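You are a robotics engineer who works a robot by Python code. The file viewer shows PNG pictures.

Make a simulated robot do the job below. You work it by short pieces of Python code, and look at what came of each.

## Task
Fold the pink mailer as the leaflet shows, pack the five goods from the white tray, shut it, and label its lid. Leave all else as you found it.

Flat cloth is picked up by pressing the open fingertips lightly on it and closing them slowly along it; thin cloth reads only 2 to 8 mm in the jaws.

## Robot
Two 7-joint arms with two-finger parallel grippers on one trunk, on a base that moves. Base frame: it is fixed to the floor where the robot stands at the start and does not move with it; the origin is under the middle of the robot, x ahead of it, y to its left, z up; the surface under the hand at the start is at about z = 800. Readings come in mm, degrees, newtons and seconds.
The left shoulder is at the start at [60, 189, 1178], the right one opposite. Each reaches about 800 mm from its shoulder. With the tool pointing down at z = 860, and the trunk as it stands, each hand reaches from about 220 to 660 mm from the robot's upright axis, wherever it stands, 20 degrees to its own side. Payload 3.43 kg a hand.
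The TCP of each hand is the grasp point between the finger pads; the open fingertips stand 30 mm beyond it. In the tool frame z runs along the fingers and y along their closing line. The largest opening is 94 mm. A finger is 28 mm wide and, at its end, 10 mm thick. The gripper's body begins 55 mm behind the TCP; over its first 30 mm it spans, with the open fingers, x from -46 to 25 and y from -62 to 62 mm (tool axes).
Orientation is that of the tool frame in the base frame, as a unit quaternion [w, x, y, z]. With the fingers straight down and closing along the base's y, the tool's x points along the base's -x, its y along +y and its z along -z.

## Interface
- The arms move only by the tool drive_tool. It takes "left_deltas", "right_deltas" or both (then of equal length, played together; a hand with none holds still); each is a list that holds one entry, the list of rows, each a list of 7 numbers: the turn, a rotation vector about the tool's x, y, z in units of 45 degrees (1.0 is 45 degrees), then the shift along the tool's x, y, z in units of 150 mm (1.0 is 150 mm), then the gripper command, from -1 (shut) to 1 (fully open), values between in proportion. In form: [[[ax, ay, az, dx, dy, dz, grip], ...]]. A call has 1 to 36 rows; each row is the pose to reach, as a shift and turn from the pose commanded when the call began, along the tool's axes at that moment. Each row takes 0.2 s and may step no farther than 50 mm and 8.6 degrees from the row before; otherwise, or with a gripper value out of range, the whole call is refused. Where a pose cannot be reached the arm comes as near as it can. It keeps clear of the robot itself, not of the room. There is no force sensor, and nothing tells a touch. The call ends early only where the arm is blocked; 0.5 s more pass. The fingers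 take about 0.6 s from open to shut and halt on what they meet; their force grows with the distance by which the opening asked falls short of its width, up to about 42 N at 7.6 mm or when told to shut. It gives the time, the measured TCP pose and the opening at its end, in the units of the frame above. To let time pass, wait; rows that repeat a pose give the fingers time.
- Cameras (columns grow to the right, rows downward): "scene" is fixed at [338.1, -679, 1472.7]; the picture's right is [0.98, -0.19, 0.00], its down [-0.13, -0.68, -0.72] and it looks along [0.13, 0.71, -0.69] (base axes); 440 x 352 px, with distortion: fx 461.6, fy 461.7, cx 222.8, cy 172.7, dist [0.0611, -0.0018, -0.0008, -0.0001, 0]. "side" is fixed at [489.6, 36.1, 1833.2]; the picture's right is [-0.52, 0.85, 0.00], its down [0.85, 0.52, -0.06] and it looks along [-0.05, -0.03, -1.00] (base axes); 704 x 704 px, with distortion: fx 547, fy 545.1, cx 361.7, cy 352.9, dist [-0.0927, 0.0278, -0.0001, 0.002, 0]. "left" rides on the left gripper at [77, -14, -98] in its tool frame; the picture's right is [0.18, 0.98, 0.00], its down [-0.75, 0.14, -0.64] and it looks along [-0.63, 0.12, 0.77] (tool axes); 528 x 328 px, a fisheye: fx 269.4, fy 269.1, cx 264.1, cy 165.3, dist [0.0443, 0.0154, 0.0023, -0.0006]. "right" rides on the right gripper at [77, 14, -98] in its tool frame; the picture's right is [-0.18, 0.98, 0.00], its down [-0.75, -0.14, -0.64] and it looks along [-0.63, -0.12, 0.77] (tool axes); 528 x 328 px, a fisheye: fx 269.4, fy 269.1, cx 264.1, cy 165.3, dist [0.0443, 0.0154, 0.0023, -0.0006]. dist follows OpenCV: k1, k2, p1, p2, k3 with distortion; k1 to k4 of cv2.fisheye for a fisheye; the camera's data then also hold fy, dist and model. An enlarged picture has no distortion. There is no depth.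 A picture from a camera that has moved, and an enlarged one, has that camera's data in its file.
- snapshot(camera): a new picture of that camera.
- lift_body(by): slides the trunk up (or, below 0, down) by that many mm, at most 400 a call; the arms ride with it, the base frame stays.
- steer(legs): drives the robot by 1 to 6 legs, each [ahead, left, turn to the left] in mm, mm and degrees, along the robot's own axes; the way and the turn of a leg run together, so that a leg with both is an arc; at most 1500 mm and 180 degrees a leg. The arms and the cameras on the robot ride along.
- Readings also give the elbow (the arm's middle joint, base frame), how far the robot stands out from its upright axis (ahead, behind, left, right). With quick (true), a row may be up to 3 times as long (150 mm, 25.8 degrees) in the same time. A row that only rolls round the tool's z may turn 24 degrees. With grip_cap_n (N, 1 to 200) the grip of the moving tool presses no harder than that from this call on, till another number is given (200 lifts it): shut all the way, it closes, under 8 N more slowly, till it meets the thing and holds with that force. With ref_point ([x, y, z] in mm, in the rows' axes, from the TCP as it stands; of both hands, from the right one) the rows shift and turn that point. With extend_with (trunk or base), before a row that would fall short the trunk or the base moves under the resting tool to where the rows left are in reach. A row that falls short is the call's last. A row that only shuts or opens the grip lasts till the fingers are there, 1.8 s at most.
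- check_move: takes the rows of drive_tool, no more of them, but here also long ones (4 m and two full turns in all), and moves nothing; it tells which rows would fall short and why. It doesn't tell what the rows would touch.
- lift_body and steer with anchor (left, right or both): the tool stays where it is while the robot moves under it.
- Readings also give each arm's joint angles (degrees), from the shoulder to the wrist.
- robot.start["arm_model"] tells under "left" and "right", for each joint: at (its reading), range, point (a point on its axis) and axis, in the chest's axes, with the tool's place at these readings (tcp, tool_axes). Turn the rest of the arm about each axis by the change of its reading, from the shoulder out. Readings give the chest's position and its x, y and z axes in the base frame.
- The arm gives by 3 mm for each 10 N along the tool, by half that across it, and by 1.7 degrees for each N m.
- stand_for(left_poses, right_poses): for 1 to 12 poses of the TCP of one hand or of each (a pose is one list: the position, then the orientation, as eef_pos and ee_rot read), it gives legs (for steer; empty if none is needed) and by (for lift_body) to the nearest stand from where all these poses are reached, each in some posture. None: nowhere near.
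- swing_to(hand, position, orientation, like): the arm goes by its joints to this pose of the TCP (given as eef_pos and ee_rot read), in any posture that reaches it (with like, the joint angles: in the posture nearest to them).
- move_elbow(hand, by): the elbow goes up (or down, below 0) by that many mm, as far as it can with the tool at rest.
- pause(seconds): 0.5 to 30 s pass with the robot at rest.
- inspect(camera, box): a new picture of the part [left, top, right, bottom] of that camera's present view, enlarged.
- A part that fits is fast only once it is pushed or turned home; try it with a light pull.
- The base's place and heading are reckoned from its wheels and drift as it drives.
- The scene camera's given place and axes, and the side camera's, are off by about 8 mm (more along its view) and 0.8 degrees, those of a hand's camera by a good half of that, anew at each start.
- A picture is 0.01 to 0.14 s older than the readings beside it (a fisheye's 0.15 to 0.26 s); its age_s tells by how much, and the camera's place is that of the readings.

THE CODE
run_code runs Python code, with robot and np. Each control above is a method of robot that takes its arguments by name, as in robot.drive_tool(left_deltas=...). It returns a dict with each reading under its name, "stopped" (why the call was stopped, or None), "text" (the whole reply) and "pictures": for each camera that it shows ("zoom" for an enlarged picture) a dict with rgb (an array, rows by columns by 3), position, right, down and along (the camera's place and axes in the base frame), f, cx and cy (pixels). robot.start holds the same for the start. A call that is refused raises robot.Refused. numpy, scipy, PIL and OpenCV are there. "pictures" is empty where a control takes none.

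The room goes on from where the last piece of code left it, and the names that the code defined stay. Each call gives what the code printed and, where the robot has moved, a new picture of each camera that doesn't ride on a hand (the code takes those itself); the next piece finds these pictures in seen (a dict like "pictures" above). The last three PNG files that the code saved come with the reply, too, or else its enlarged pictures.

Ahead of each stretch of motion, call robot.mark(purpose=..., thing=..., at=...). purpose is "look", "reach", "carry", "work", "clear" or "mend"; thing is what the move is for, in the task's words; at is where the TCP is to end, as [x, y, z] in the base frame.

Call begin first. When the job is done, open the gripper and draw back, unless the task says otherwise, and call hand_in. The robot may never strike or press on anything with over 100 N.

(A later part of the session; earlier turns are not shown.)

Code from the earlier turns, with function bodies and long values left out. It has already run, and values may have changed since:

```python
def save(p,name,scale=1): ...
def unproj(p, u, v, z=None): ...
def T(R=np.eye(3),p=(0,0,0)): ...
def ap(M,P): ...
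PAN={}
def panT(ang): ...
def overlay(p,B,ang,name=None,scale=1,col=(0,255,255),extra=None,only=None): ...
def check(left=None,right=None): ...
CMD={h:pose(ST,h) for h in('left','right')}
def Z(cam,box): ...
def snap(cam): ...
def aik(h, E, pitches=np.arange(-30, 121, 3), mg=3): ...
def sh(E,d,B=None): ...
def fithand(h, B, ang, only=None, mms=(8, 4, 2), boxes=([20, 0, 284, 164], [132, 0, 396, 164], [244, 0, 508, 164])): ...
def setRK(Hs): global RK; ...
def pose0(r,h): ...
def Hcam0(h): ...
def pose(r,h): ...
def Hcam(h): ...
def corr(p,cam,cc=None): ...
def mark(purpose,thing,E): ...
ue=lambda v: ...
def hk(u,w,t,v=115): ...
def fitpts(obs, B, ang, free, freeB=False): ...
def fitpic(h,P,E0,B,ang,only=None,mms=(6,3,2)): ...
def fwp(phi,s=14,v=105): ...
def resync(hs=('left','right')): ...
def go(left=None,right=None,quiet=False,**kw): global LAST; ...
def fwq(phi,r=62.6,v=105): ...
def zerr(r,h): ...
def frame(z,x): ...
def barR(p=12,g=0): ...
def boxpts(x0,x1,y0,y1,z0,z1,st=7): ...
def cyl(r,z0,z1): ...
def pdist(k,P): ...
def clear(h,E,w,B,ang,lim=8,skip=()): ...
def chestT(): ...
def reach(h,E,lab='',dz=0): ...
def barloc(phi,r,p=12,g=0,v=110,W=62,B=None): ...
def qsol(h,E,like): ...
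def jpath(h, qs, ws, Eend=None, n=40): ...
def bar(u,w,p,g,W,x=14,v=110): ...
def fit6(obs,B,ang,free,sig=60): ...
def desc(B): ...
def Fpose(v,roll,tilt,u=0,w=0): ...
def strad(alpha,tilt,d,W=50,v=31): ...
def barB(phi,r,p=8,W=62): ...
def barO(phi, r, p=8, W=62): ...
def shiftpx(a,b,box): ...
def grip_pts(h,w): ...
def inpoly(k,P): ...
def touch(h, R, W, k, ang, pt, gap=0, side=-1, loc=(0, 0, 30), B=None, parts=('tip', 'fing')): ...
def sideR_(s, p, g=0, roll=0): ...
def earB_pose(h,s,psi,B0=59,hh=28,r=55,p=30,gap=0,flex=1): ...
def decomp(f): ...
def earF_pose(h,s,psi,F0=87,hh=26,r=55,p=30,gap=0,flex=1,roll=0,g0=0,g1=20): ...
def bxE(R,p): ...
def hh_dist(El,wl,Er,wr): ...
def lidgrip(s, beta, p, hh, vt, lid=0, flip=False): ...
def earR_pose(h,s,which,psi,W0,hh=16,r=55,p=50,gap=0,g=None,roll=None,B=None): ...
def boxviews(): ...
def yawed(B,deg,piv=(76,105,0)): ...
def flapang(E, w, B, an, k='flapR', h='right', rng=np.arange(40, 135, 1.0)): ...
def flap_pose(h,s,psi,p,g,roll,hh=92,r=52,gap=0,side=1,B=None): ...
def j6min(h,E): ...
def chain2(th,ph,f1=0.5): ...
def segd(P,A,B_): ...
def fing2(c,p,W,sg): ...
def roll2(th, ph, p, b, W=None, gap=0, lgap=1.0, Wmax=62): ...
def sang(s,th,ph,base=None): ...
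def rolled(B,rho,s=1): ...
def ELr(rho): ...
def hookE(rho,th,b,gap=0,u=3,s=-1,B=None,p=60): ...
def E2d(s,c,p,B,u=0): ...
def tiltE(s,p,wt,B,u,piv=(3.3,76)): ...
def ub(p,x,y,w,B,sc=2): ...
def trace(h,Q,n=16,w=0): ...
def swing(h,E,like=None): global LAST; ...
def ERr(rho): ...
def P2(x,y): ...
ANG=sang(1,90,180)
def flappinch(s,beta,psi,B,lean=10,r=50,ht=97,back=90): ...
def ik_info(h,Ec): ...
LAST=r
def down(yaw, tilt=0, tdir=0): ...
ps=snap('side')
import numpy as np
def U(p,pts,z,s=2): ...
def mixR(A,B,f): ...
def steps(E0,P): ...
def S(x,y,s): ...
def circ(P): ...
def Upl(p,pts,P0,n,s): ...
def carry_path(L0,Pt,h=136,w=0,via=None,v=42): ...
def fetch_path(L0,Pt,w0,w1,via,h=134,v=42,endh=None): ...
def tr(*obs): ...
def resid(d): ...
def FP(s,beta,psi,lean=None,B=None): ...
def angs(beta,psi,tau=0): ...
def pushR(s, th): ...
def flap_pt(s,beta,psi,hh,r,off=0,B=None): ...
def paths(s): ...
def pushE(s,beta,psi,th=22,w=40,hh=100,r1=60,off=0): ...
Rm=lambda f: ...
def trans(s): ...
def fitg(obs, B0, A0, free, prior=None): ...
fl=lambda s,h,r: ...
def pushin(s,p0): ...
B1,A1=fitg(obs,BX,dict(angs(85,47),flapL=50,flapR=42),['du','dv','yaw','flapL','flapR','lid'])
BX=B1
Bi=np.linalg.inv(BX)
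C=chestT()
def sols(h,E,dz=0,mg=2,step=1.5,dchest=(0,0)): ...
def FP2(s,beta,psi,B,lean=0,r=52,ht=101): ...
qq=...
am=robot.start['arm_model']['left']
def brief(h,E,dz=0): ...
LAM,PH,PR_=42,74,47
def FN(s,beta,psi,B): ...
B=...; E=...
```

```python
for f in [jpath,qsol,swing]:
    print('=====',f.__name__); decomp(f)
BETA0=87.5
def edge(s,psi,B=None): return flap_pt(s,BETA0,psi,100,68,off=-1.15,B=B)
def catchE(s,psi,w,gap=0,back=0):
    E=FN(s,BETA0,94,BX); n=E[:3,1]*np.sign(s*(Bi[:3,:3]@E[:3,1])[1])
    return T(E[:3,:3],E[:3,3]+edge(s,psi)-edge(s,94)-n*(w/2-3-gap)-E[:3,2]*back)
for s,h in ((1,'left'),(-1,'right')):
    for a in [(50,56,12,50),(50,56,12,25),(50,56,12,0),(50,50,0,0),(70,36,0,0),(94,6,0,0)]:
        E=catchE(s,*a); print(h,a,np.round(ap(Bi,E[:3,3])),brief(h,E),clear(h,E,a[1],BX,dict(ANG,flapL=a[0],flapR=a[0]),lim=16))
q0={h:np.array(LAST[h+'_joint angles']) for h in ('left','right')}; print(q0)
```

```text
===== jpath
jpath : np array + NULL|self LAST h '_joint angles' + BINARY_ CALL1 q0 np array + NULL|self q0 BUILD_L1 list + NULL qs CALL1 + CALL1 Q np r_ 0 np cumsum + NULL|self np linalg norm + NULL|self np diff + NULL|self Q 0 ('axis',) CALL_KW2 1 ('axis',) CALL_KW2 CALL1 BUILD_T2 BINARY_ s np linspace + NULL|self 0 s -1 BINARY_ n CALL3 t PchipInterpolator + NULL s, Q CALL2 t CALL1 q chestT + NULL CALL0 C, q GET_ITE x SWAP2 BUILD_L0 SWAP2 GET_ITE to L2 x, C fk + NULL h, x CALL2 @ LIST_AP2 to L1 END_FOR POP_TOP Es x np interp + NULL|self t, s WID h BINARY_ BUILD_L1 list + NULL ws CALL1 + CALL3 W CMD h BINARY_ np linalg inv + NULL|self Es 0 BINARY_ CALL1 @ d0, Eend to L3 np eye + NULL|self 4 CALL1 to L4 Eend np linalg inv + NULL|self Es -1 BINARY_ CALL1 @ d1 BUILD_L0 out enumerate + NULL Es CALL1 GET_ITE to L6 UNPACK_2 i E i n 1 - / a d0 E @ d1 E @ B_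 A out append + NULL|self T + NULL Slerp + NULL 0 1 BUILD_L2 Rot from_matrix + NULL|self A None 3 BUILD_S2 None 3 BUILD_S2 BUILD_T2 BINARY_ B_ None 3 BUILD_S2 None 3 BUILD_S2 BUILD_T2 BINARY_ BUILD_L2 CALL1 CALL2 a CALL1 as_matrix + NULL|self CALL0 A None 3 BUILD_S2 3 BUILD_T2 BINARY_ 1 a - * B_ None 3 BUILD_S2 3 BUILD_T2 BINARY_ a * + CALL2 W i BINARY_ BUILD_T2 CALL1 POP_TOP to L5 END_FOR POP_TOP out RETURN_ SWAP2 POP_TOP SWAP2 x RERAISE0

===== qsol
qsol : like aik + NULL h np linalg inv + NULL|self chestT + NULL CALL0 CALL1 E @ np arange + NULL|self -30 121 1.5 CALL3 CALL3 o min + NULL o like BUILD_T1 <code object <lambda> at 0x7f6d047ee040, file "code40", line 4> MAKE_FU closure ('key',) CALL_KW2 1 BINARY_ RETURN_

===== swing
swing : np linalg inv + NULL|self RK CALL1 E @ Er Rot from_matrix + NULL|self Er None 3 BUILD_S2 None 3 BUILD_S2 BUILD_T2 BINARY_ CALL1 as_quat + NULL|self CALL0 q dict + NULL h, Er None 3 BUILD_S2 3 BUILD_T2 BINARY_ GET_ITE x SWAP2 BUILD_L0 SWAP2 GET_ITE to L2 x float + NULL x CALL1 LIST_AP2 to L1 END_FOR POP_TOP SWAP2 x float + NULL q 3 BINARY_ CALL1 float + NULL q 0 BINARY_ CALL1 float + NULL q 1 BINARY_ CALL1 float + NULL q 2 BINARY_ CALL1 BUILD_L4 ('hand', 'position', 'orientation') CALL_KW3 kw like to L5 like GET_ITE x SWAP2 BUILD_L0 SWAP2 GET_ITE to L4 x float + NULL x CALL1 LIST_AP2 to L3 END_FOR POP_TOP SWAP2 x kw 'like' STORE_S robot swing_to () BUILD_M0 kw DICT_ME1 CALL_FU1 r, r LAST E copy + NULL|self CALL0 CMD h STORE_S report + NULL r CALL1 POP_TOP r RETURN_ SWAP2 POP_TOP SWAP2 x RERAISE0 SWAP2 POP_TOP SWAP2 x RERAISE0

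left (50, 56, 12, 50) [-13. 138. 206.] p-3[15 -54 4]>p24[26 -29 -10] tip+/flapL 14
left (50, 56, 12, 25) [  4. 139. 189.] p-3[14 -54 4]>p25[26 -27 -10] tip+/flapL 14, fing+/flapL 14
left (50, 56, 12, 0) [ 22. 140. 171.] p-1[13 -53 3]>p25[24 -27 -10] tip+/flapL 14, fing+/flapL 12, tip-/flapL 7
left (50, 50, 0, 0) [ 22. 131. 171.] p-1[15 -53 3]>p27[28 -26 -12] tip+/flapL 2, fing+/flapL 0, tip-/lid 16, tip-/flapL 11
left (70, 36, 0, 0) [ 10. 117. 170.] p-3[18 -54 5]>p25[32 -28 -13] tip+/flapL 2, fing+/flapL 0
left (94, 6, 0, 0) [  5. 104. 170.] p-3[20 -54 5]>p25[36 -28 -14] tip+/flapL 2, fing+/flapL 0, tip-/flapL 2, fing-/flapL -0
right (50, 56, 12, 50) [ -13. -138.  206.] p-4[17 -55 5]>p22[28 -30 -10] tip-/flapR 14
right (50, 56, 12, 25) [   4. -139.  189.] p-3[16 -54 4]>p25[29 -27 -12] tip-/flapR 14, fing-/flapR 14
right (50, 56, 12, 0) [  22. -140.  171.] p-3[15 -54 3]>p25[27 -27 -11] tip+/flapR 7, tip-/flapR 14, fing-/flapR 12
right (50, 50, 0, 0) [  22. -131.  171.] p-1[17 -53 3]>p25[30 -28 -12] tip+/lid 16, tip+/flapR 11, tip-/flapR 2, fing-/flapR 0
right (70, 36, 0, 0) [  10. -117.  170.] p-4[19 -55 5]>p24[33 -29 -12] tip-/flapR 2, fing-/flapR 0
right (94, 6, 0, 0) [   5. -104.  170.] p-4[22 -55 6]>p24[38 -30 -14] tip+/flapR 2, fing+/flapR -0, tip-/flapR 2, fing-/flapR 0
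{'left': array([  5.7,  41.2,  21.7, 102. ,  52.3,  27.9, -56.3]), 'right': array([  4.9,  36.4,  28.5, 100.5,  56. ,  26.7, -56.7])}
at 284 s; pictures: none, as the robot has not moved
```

```python
Epre={h:catchE(s,50,56,12,50) for s,h in ((1,'left'),(-1,'right'))}
qp={h:qsol(h,Epre[h],np.array([-10,20,30,125,25,-33,-8.])) for h in Epre}
print({h:np.round(qp[h]) for h in qp})
for h in ('left',):
    qm=(q0[h]+qp[h])/2
    trace(h,[q0[h],qp[h]],n=9,w=50)
def tipseq(s,D=120,dv=15,b1=51,N=11):
    f=np.r_[0.5,np.ones(N-2),0.5]; f=np.cumsum(f)/f.sum()
    return [(FN(s,BETA0+(b1-BETA0)*x,94,BX@T(np.eye(3),(D*x,dv*x,0))),0) for x in f]
P={}
for s,h in ((1,'left'),(-1,'right')):
    jp=jpath(h,[qp[h]],[56],Epre[h],n=12)[1:]
    P[h]=jp+[(catchE(s,50,56,12,0),56),(catchE(s,94,6),6)]+tipseq(s)
    print(steps(CMD[h],jp))
check(P['left'],P['right'])
```

```text
{'left': array([-15.,  23.,  36., 125.,  17., -49.,   2.]), 'right': array([-16.,  22.,  37., 125.,  19., -49.,   2.])}
[  6  41  22 102  52  28 -56] [-16. 150. 145.] z [-0.01 -0.37 -0.93] x [-1.    0.01  0.  ] tip+/flapL 30, fing+/flapL 28, tip-/flapL 33, fing-/flapL 20, carr-/flapL 21, rail/flapL 12, body/flapL 34, hous/flapL 14
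[  3  39  24 105  48  18 -49] [-26. 161. 137.] z [ 0.02 -0.23 -0.97] x [-1.   -0.02 -0.01] tip-/earFL 40, tip-/sideL 36, tip-/spineL 36, tip-/innerL 38, tip-/flapL 34, fing-/flapL 29, carr-/flapL 28, rail/flapL 19, body/flapL 33, hous/flapL 10
[  0  37  25 108  43   9 -42] [-31. 171. 134.] z [ 0.07 -0.1  -0.99] x [-1.   -0.05 -0.06] tip-/earFL 36, tip-/sideL 31, tip-/spineL 32, tip-/innerL 35, tip-/flapL 36, fing-/flapL 36, carr-/flapL 35, rail/flapL 26, body/flapL 37, hous/flapL 12
[ -2  34  27 111  39  -1 -34] [-32. 179. 137.] z [ 0.15  0.01 -0.99] x [-0.99 -0.06 -0.15] tip-/earFL 39, tip-/sideL 35, tip-/spineL 36, tip-/flapL 36, fing-/flapL 36, carr-/flapL 39, rail/flapL 31, hous/flapL 19
[ -5  32  29 114  35 -10 -27] [-29. 182. 144.] z [ 0.25  0.09 -0.97] x [-0.97 -0.05 -0.25] tip-/flapL 31, fing-/flapL 32, rail/flapL 35, hous/flapL 27
[ -7  30  31 117  30 -20 -20] [-24. 180. 155.] z [ 0.36  0.13 -0.92] x [-0.93 -0.05 -0.37] tip-/flapL 20, fing-/flapL 27, hous/flapL 38
[-10  27  33 120  26 -30 -12] [-19. 172. 169.] z [ 0.48  0.14 -0.87] x [-0.87 -0.04 -0.49] tip-/flapL 9, fing-/flapL 22
[-13  25  35 123  21 -39  -5] [-15. 157. 186.] z [ 0.6   0.11 -0.8 ] x [-0.8  -0.03 -0.6 ] tip+/flapL 34, fing+/flapL 36, tip-/flapL 13, fing-/flapL 24
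[-15  23  36 125  17 -49   2] [-13. 138. 206.] z [ 0.7   0.05 -0.71] x [-0.71 -0.05 -0.7 ] tip+/flapL 12, fing+/flapL 33, tip-/flapL 27
[(13.0, 6.4), (10.0, 6.1), (8.0, 5.8), (6.0, 5.6), (6.0, 5.5), (7.0, 5.4), (10.0, 5.4), (13.0, 5.5), (15.0, 5.7), (18.0, 6.0), (21.0, 6.3)]
[(14.0, 6.4), (11.0, 6.1), (9.0, 5.8), (7.0, 5.6), (6.0, 5.4), (8.0, 5.4), (10.0, 5.4), (13.0, 5.6), (15.0, 5.7), (18.0, 6.0), (21.0, 6.3)]
24 rows: every row is in reach
at 284 s; pictures: scene, side
```

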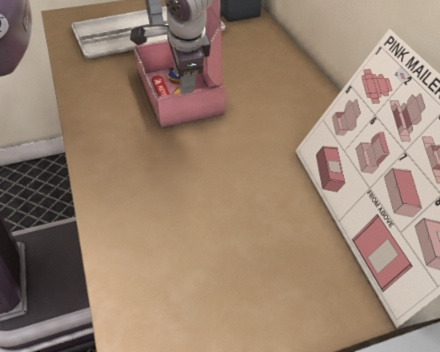

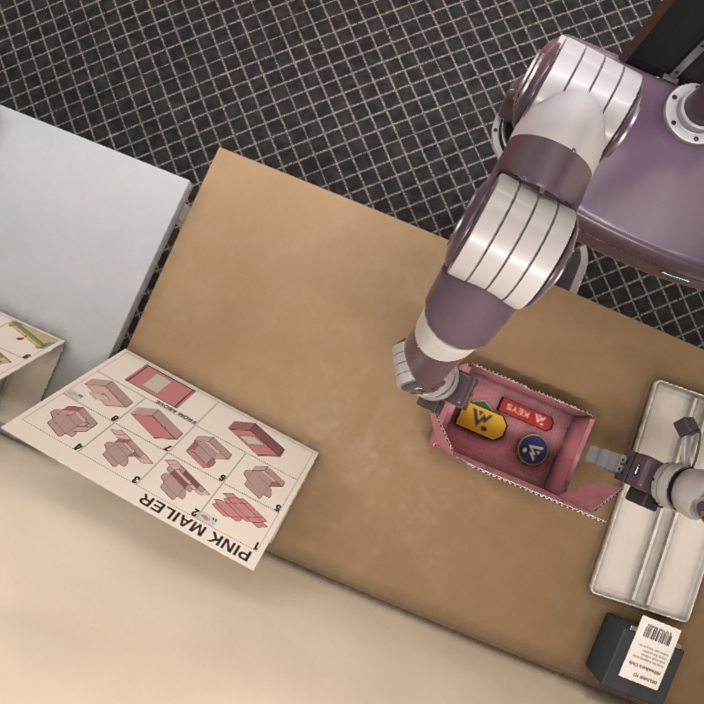

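```python
P={}
for s,h in ((1,'left'),(-1,'right')):
    jp=jpath(h,[qp[h]],[56],Epre[h],n=12)[1:]
    bump=[0,0,0,0,0,2,5,8,9,7,0]
    P[h]=[(sh(E,(-b,0,0)),w) for (E,w),b in zip(jp,bump)]
    print([clear(h,E,w,BX,ANG,lim=14) for E,w in P[h]])
check(P['left']+[(catchE(1,94,6),6)]+tipseq(1),P['right']+[(catchE(-1,94,6),6)]+tipseq(-1))
mark('mend','dust flaps of the pink mailer',catchE(1,50,56,12,0))
r=go(P['left'],P['right'])
pl=snap('left'); overlay(pl,BX,ANG,'l.png',2,only=['lid','flapL','flapR','spineL','front','tuck'])
prr=snap('right'); overlay(prr,BX,ANG,'r.png',2,only=['lid','flapR','flapL','spineR','front','tuck'])
```

```text
['hous/flapL 9', 'hous/flapL 8', 'hous/flapL 12', '', '', '', '', '', '', '', '']
['hous/flapR 7', 'hous/flapR 9', 'hous/flapR 13', '', '', '', '', '', '', '', 'tip-/flapR 14']
23 rows: every row is in reach
left box [-12.6 138.5 207.4] err [0.6 0.9 1.1] rot [-0.1  0.1 -0.4] w 56.1 q [-15  -6  73 102  22 -34  -5]
right box [ -14.  -138.8  206.1] err [-0.8 -1.3 -0.3] rot [ 0.1 -0.  -0.2] w 55.8 q [-15  -6  73 103  25 -35  -6]
t 287.8 chest z 1226.5 stopped None
at 288 s; pictures: scene, side, l.png, r.png
```

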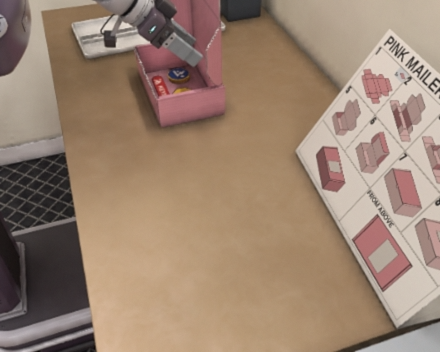

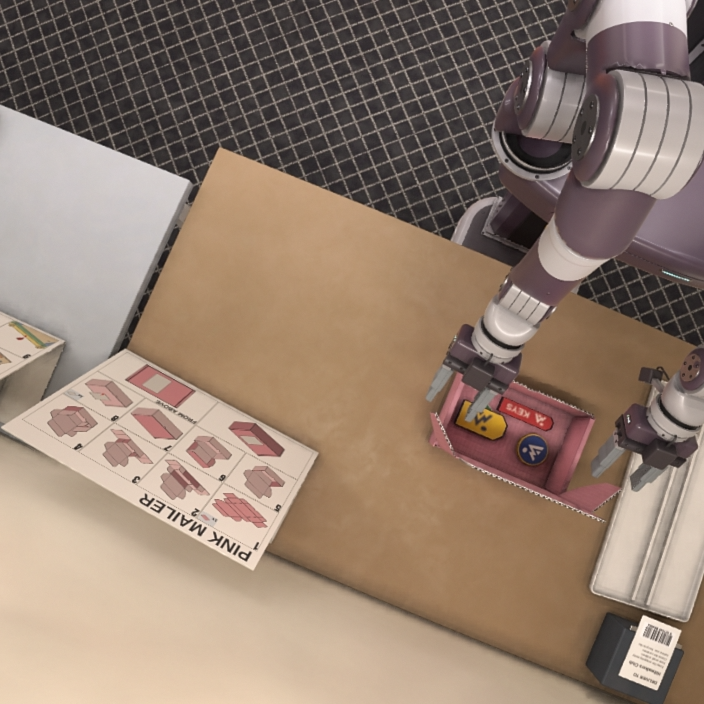

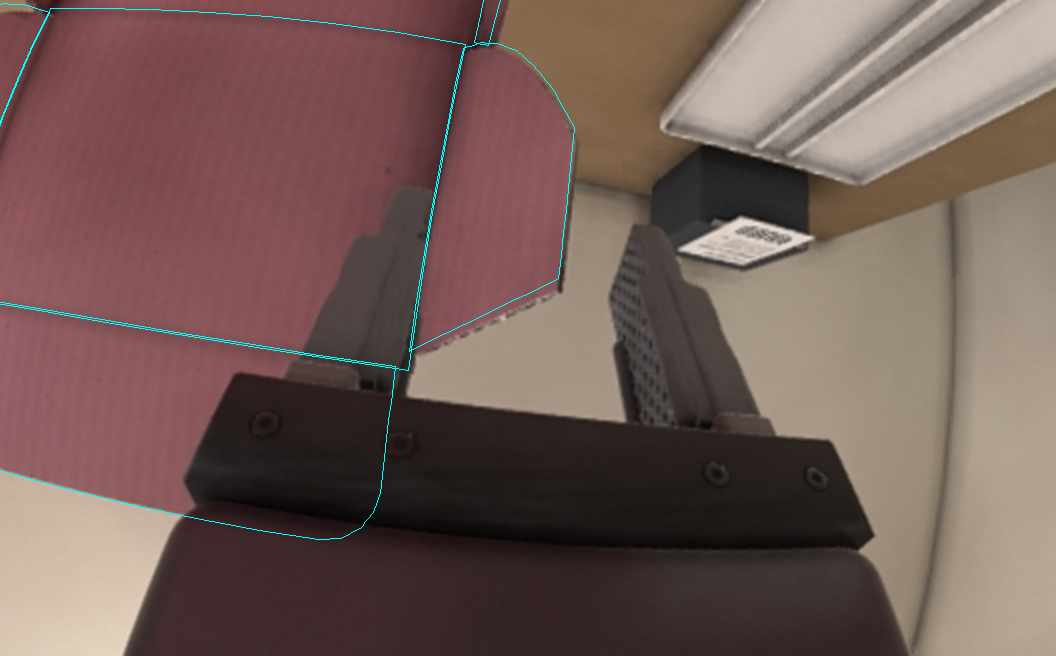

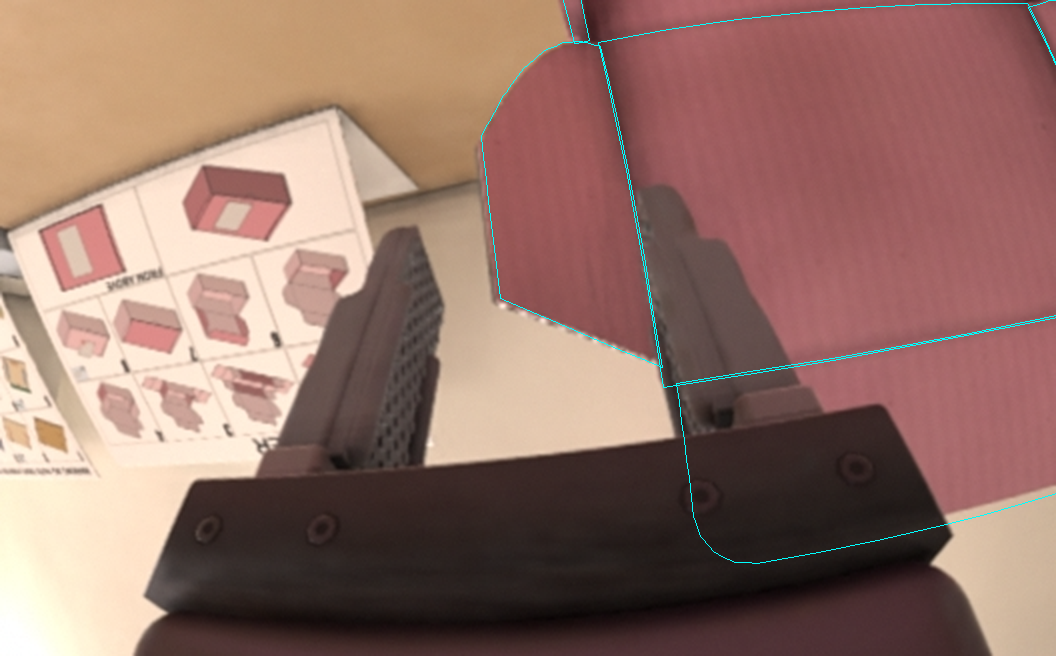

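```python
def catchseq(s):
    a=[(50,56,12,40),(50,56,12,24),(50,55,10,9),(50,52,4,1),(54,46,0,0),(62,40,0,0),(70,33,0,0),(78,25,0,0),(85,18,0,0),(91,12,0,0),(94,9,0,0)]
    return [(catchE(s,*x),x[1]) for x in a]
P={'left':catchseq(1),'right':catchseq(-1)}
print(steps(CMD['left'],P['left']))
mark('work','dust flaps of the pink mailer',P['left'][-1][0])
r=go(P['left'],P['right'],grip_cap_n=30)
A_=angs(BETA0,94)
pl=snap('left'); overlay(pl,BX,A_,'l.png',2,only=['lid','flapL','flapR','spineL','front','tuck'])
prr=snap('right'); overlay(prr,BX,A_,'r.png',2,only=['lid','flapR','flapL','spineR','front','tuck'])
zs=Z('side',[400,340,640,560]); overlay(zs,BX,A_,'zs.png',1.5,only=['lid','tuck','flapL','flapR','spineL','spineR','front'])
```

```text
[(10.0, 0.0), (16.0, 0.0), (15.0, 0.0), (9.0, 0.0), (5.0, 0.0), (7.0, 0.0), (7.0, 0.0), (6.0, 0.0), (5.0, 0.0), (4.0, 0.0), (2.0, 0.0)]
left box [  4.9 102.7 169.9] err [-0.3 -0.2 -0. ] rot [0.  0.3 0.1] w 8.5 q [-22   6  73  92  30 -36  -6]
right box [   5.6 -104.3  171.2] err [ 0.3 -1.4  1.3] rot [-0.3  0.1 -0.3] w 9.0 q [-22   6  72  92  32 -37  -7]
t 290.4 chest z 1226.5 stopped None
at 291 s; pictures: scene, side, l.png, r.png, zs.png
```

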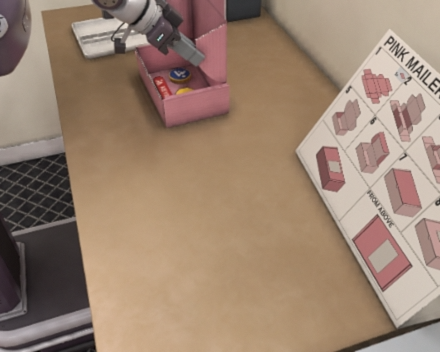

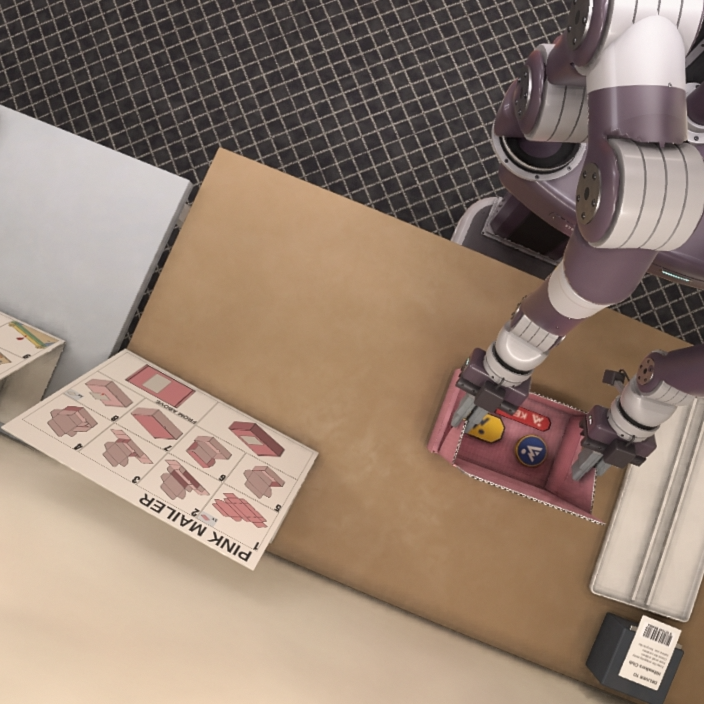

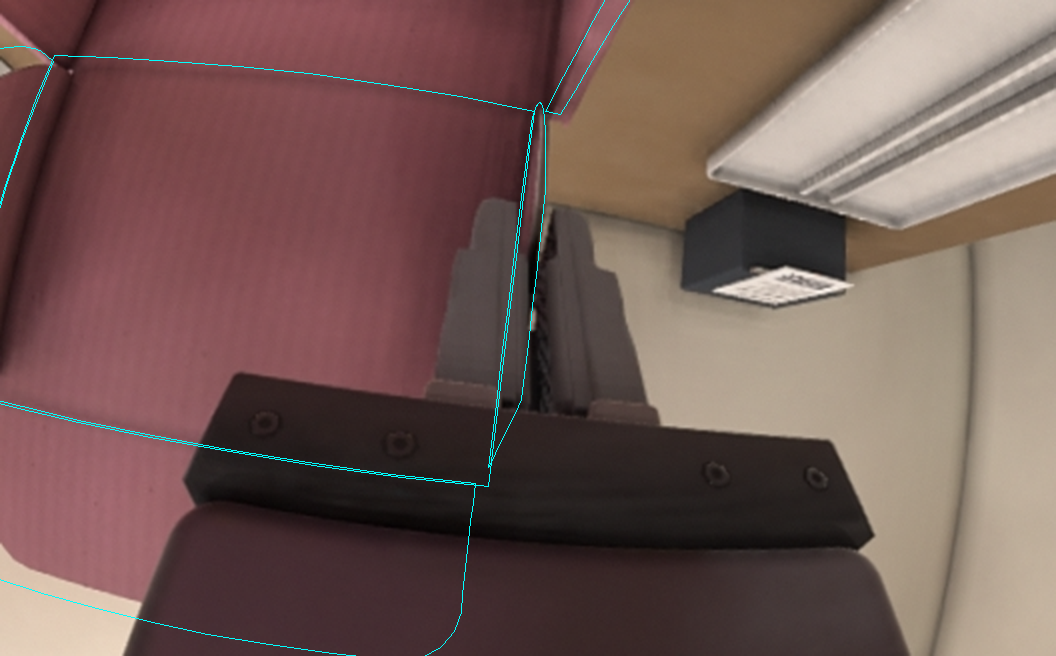

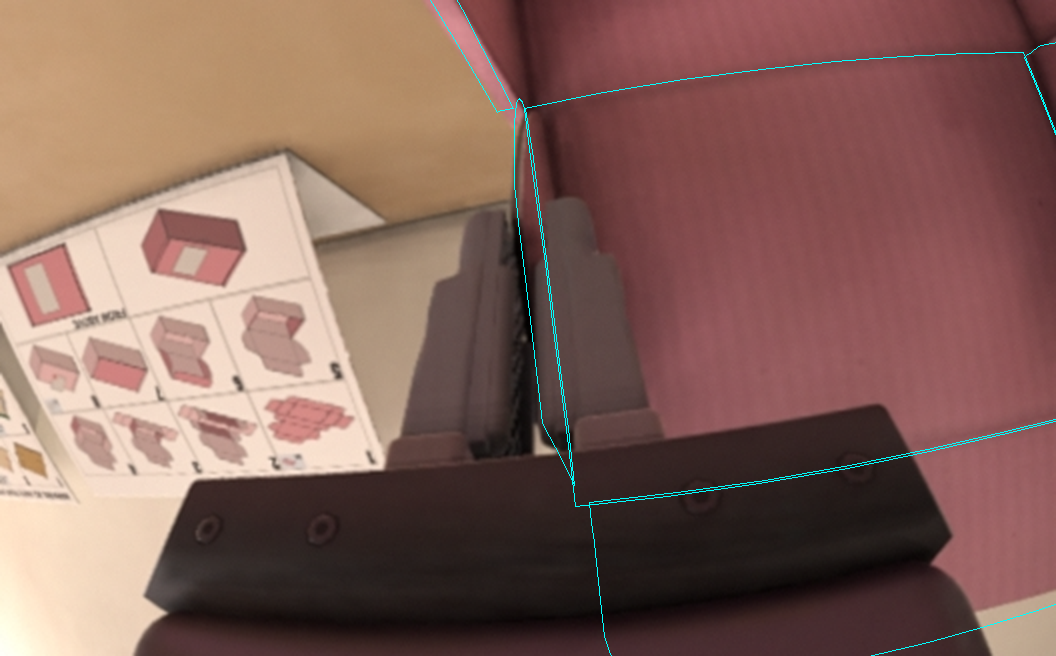

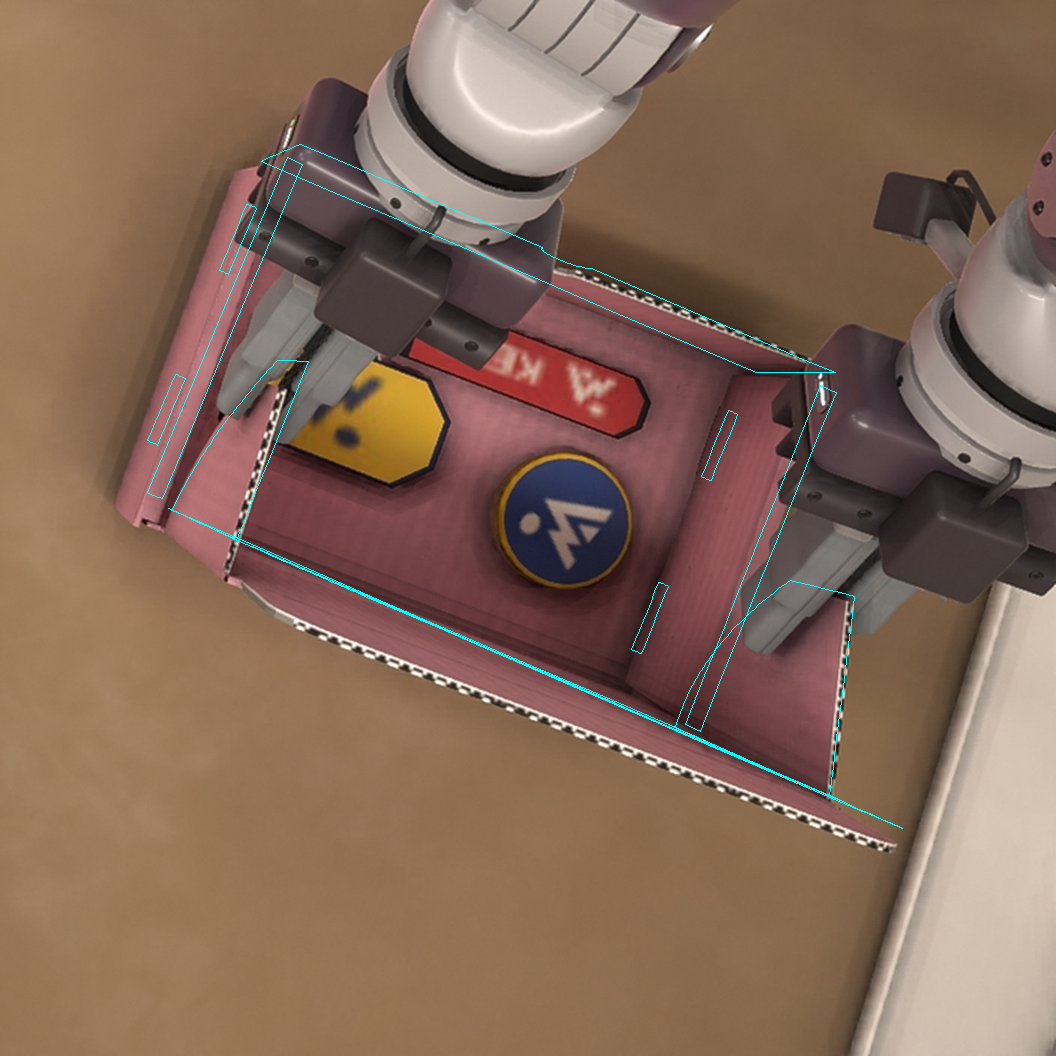

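```python
save(zs,'zs.png',1.5)
zl=Z('left',[200,20,340,160]); save(zl,'zl.png',1.6)
zr=Z('right',[190,20,330,160]); save(zr,'zr.png',1.6)
zc=Z('scene',[110,0,260,130]); save(zc,'zc.png',2)
```

```text
at 291 s; pictures: zl.png, zr.png, zc.png
```

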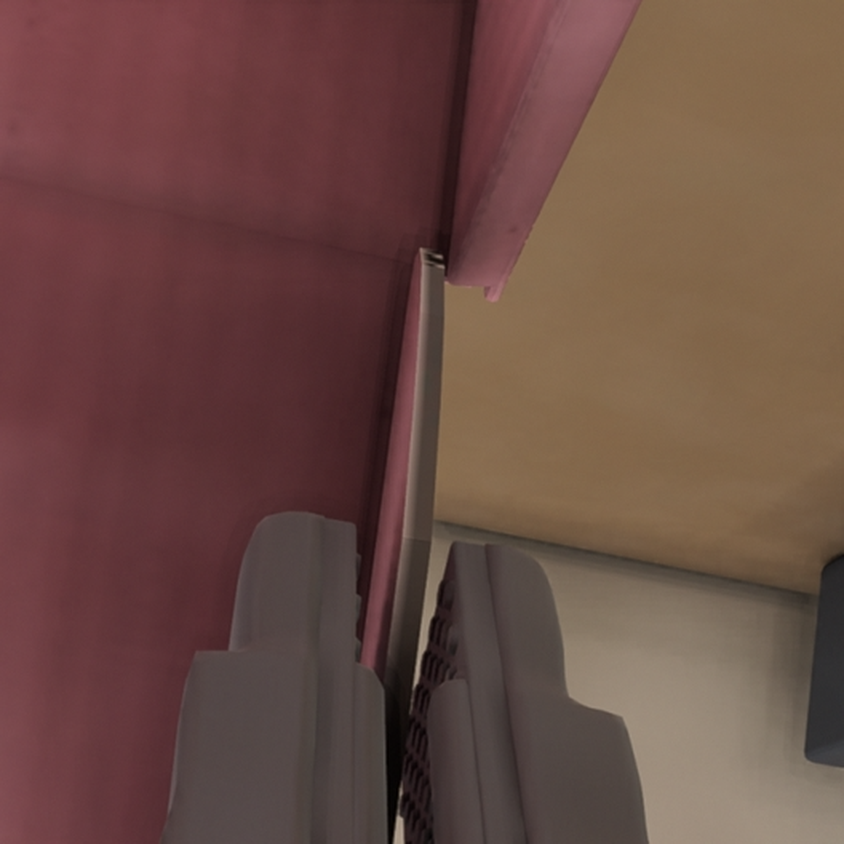

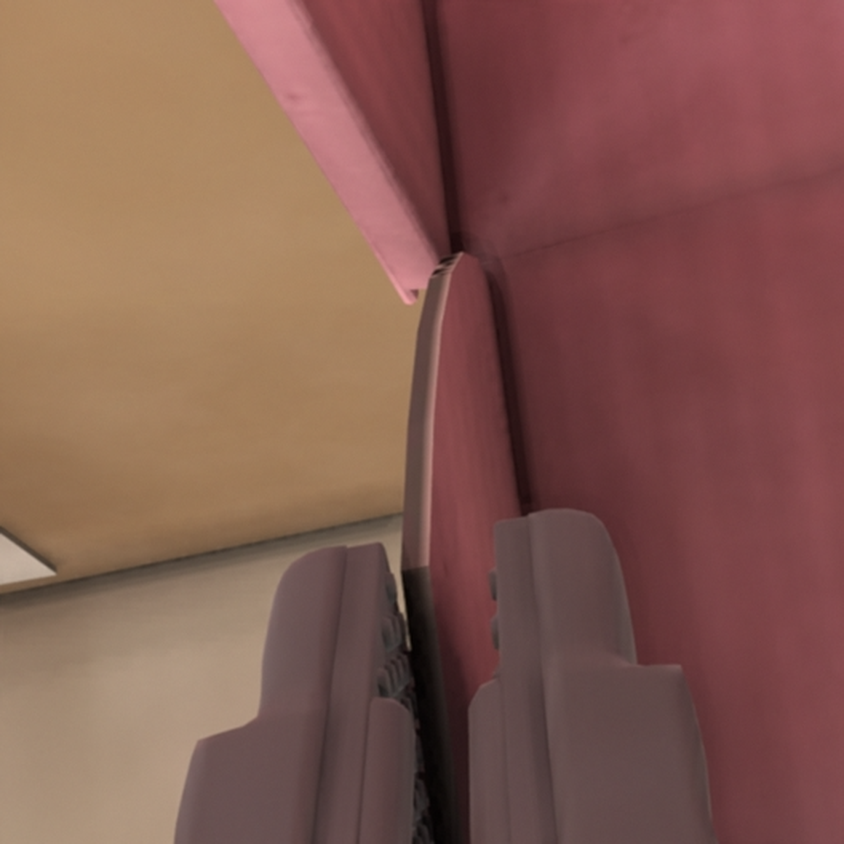

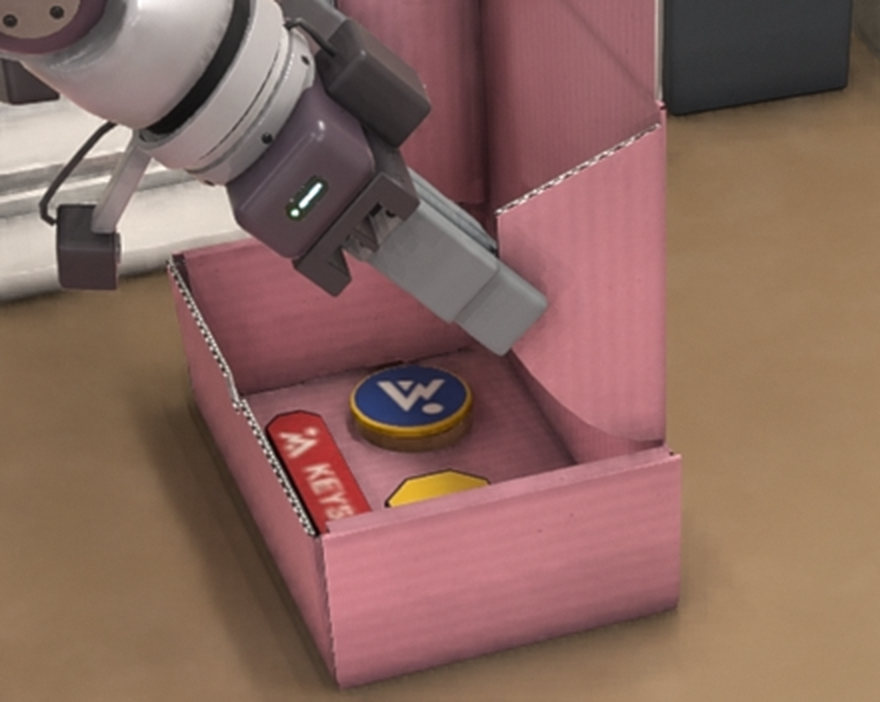

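```python
print(PAN['sideR'][3])
sb=max(p[0] for p in PAN['sideR'][3]); sv=max(abs(p[1]) for p in PAN['sideR'][3])
obs=[(zs,1.5,'flapL',fl(1,118.7,68),(851,598)),(zs,1.5,'flapR',fl(-1,142.6,0),(229,575)),(zs,1.5,'front',(-152.84,10.9,0),(576,270)),(zs,1.5,'sideR',(sb,-sv,0),(138,526)),
(zc,2,'flapR',fl(-1,118.7,68),(498,213)),(zc,2,'flapR',fl(-1,142.6,0),(657,125)),(zc,2,'front',(-152.84,-117.4,0),(316,535)),(zc,2,'front',(-152.84,117.4,0),(171,258)),(zc,2,'sideR',(sb,-sv,0),(680,456)),(zc,2,'sideR',(-sb,-sv,0),(322,535)),
(zl,1.6,'flapL',fl(1,65.5,68),(416,538)),(zl,1.6,'sideL',(sb,sv,0),(493,299)),(zr,1.6,'flapR',fl(-1,65.5,68),(415,568)),(zr,1.6,'sideR',(sb,-sv,0),(410,302))]
B1,A1=fitg(obs,BX,angs(BETA0,94),['du','dv','yaw','flapL','flapR','lid'])
print(A1['lid'],A1['flapL'],A1['flapR'],np.round(B1[:3,3],1),np.degrees(np.arctan2(B1[1,0],B1[0,0])))
overlay(zs,B1,A1,'zs.png',1.5,only=['lid','tuck','flapL','flapR','spineL','spineR','front','back'])
overlay(zl,B1,A1,'zl.png',1.6,only=['lid','flapL','spineL','sideL'])
overlay(zr,B1,A1,'zr.png',1.6,only=['lid','flapR','spineR','sideR'])
for h,k in (('left','flapL'),('right','flapR')):
    M=B1@panT(A1)[k]; D=np.linalg.inv(M)@pose(LAST,h); tip=ap(D,(0,0,30)); print(h,'tip h,r,n',np.round([tip[0]-152.84,abs(tip[1])-109.1,tip[2]],1),'z',np.round(D[:3,2],3),'y',np.round(D[:3,1],3))
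```

```text
[(76.1723353212163, -120.19400963023091), (77.65621198331792, -126.62414183267124), (77.65621198331792, -197.85022161354883), (-77.65621198331792, -197.85022161354883), (-77.65621198331792, -126.62414183267124), (-76.1723353212163, -120.19400963023091)]
{'du': np.float64(5.0), 'dv': np.float64(-1.4), 'yaw': np.float64(2.8), 'flapL': np.float64(-0.1), 'flapR': np.float64(-1.5), 'lid': np.float64(-1.0)}
[[-0.1, 0.8], [-0.1, 0.7], [-0.2, 1.7], [0.4, 1.5], [-2.4, 0.2], [0.8, -1.2], [-1.7, -0.3], [-2.1, 0.9], [0.2, -1.7], [-0.4, -0.4], [0.0, -3.5], [-1.6, -2.8], [-0.4, -1.3], [-1.2, 0.5]]
1.532014100815192 93.94878701386918 92.49522430176704 [426.7 303.5 801.4] 10.58888242007896
left tip h,r,n [73.1 48.6  1.3] z [-0.74 -0.68  0.03] y [-0.   -0.05 -1.  ]
right tip h,r,n [74.7 58.   1.2] z [-0.73  0.68 -0.06] y [-0.01  0.08  1.  ]
at 291 s; pictures: zs.png, zl.png, zr.png
```

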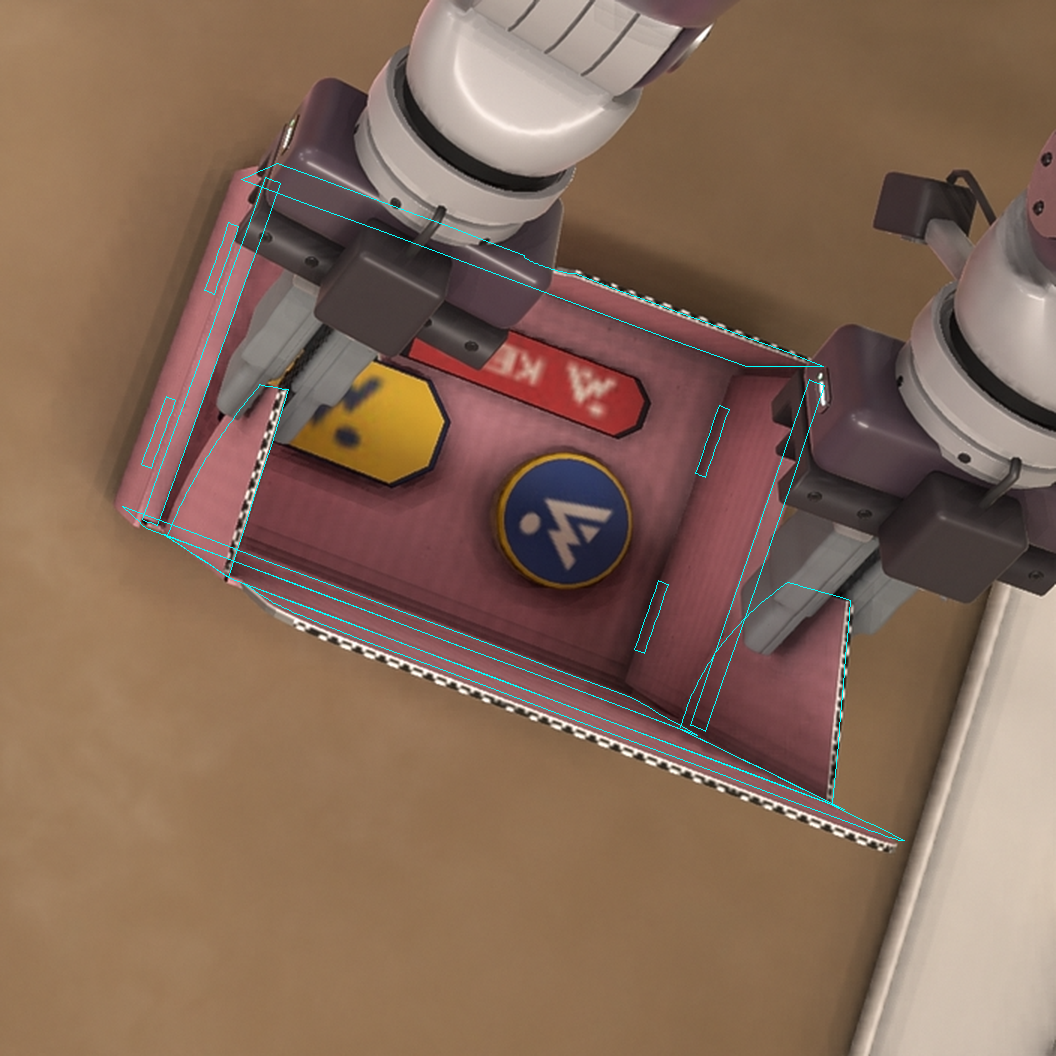

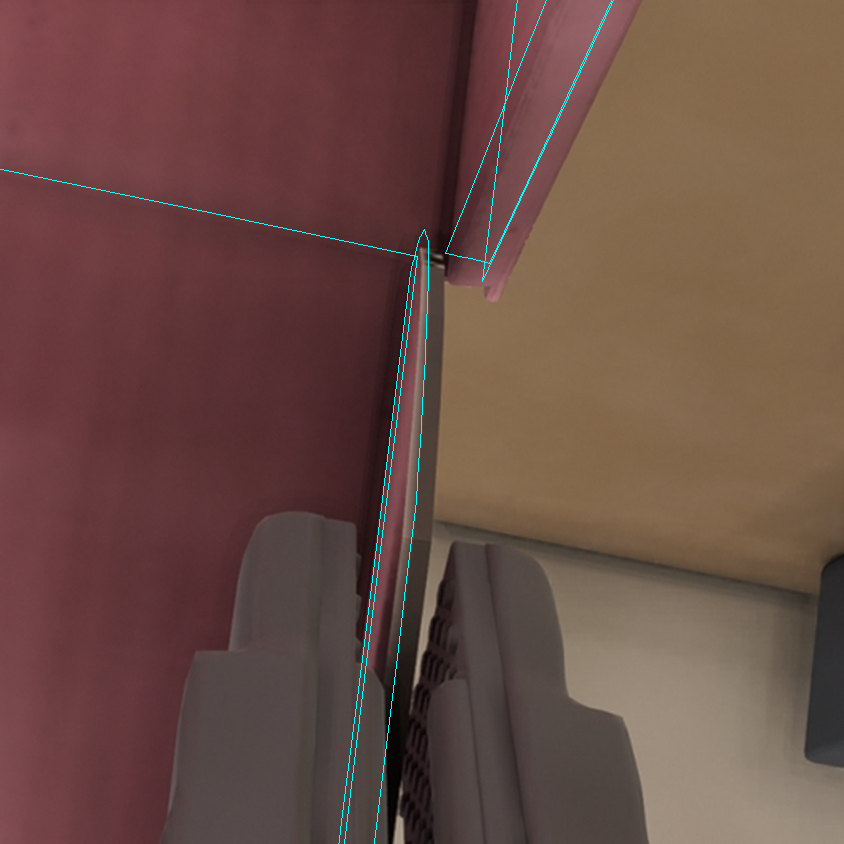

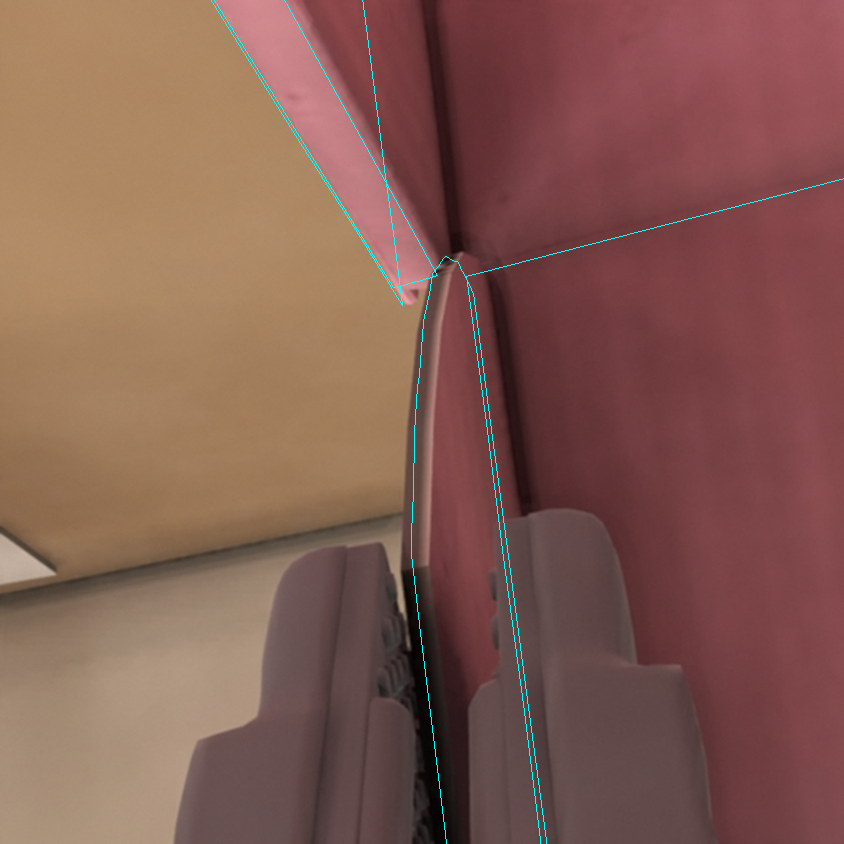

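```python
BX=B1; Bi=np.linalg.inv(BX); ANG.update(A1); BETA0=88.5
GP={1:(42.6,73.1,48.6),-1:(43,74.7,58.0)}
def FN(s,beta,psi,B): return flappinch(s,beta,psi,B,lean=GP[s][0],ht=GP[s][1],r=GP[s][2])[0]
EL,ER=FN(1,BETA0,94,BX),FN(-1,BETA0,94,BX)
print(steps(CMD['left'],[(EL,0)]),steps(CMD['right'],[(ER,0)]))
check([(EL,0)]+tipseq(1,D=118,dv=5),[(ER,0)]+tipseq(-1,D=118,dv=5))
r=go([(EL,9),(EL,0),(EL,0)],[(ER,9),(ER,0),(ER,0)],grip_cap_n=200)
zs=Z('side',[400,340,640,560]); overlay(zs,BX,angs(BETA0,94),'zs.png',1.5,only=['lid','tuck','flapL','flapR','spineL','spineR','front'])
```

```text
[(0.0, 2.8)] [(3.0, 2.8)]
12 rows: every row is in reach
left box [  4.8 106.4 170.3] err [-0.2  2.1  0.2] rot [-0.3 -0.1 -0.2] w 6.5 q [-23   7  72  92  34 -36  -7]
right box [  -4.4 -104.4  172.2] err [ 0.2 -0.7  1. ] rot [-0.   0.2  0.2] w 1.7 q [-20   5  74  93  26 -36  -6]
t 291.5 chest z 1226.5 stopped None
at 292 s; pictures: scene, side, zs.png
```

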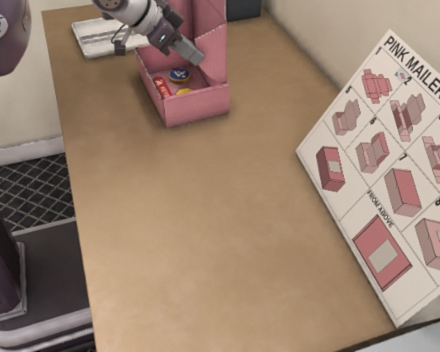

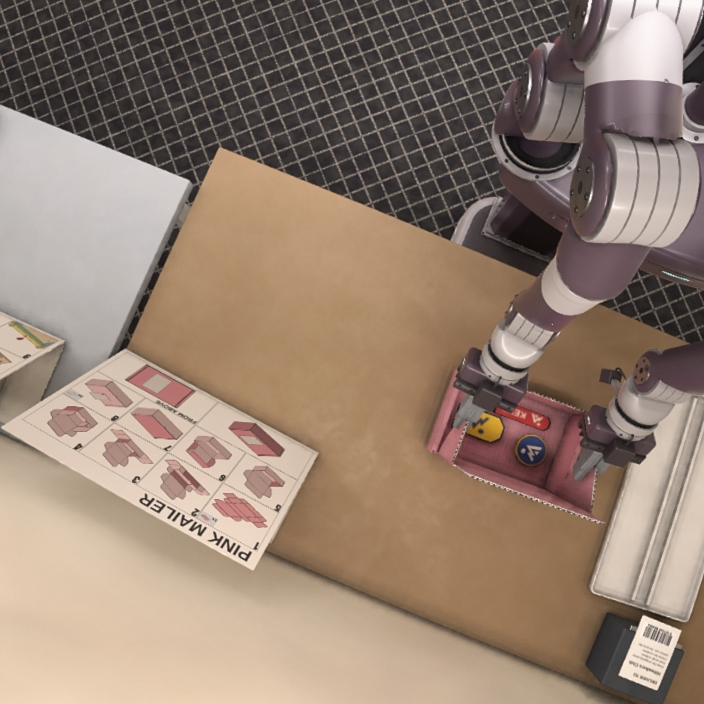

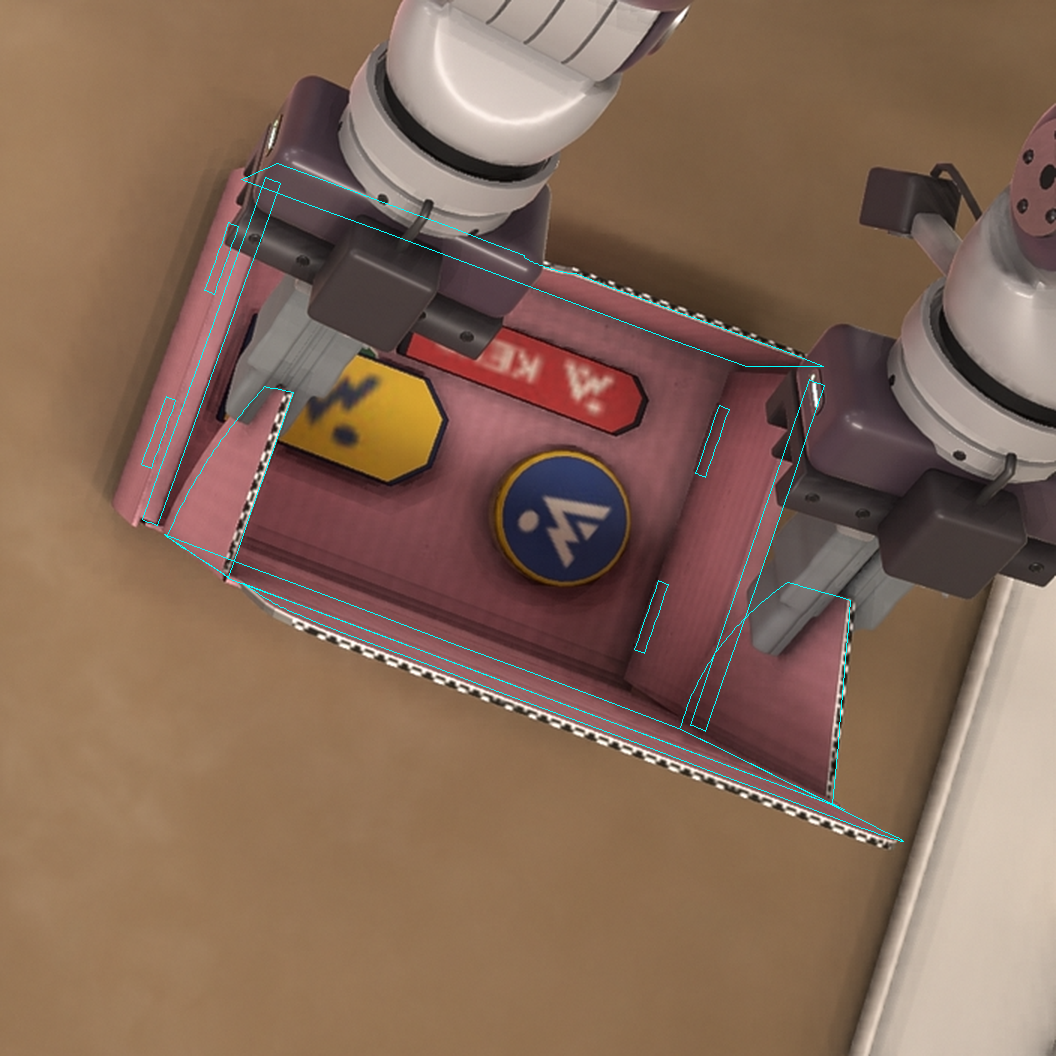

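```python
pl_=tipseq(1,D=118,dv=5,b1=51,N=12); pr_=tipseq(-1,D=118,dv=5,b1=51,N=12)
Bn=BX@T(np.eye(3),(118,5,0))
for h,p in (('left',pl_),('right',pr_)): print(clear(h,p[-1][0],4,Bn,angs(51,94),lim=14,skip=('flapL','flapR')))
mark('work','lid of the pink mailer',pl_[-1][0])
r=go(pl_,pr_)
BX=Bn; Bi=np.linalg.inv(BX); A_=angs(51,94)
zc=Z('scene',[140,0,290,130]); overlay(zc,BX,A_,'zc.png',2,only=['front','sideR','spineL','spineR','lid','flapR','tuck'])
pl=snap('left'); overlay(pl,BX,A_,'l.png',2,only=['lid','flapL','flapR','spineL','front','tuck'])
prr=snap('right'); overlay(prr,BX,A_,'r.png',2,only=['lid','flapR','flapL','spineR','front','tuck'])
```

```text
tip+/sideL 10, tip+/spineL 11, tip+/innerL 11, fing+/sideL 14
tip+/spineR 13, tip+/innerR 13, tip-/earFR 11, tip-/sideR 6, tip-/spineR 6, tip-/innerR 6, fing-/earFR 12, fing-/sideR 9, fing-/spineR 9, fing-/innerR 10
left box [ 80.8 110.4 106.2] err [-0.1  1.1 -1.2] rot [ 0.1  0.1 -0.2] w 6.5 q [-20  49  78  50  25 -79   1]
right box [ 73.3 -99.2 104.1] err [ 0.7 -0.6  1.6] rot [ 0.  -0.2 -0. ] w 1.7 q [-20  50  80  48  21 -79   1]
t 295.0 chest z 1226.2 stopped None
at 295 s; pictures: scene, side, zc.png, l.png, r.png
```

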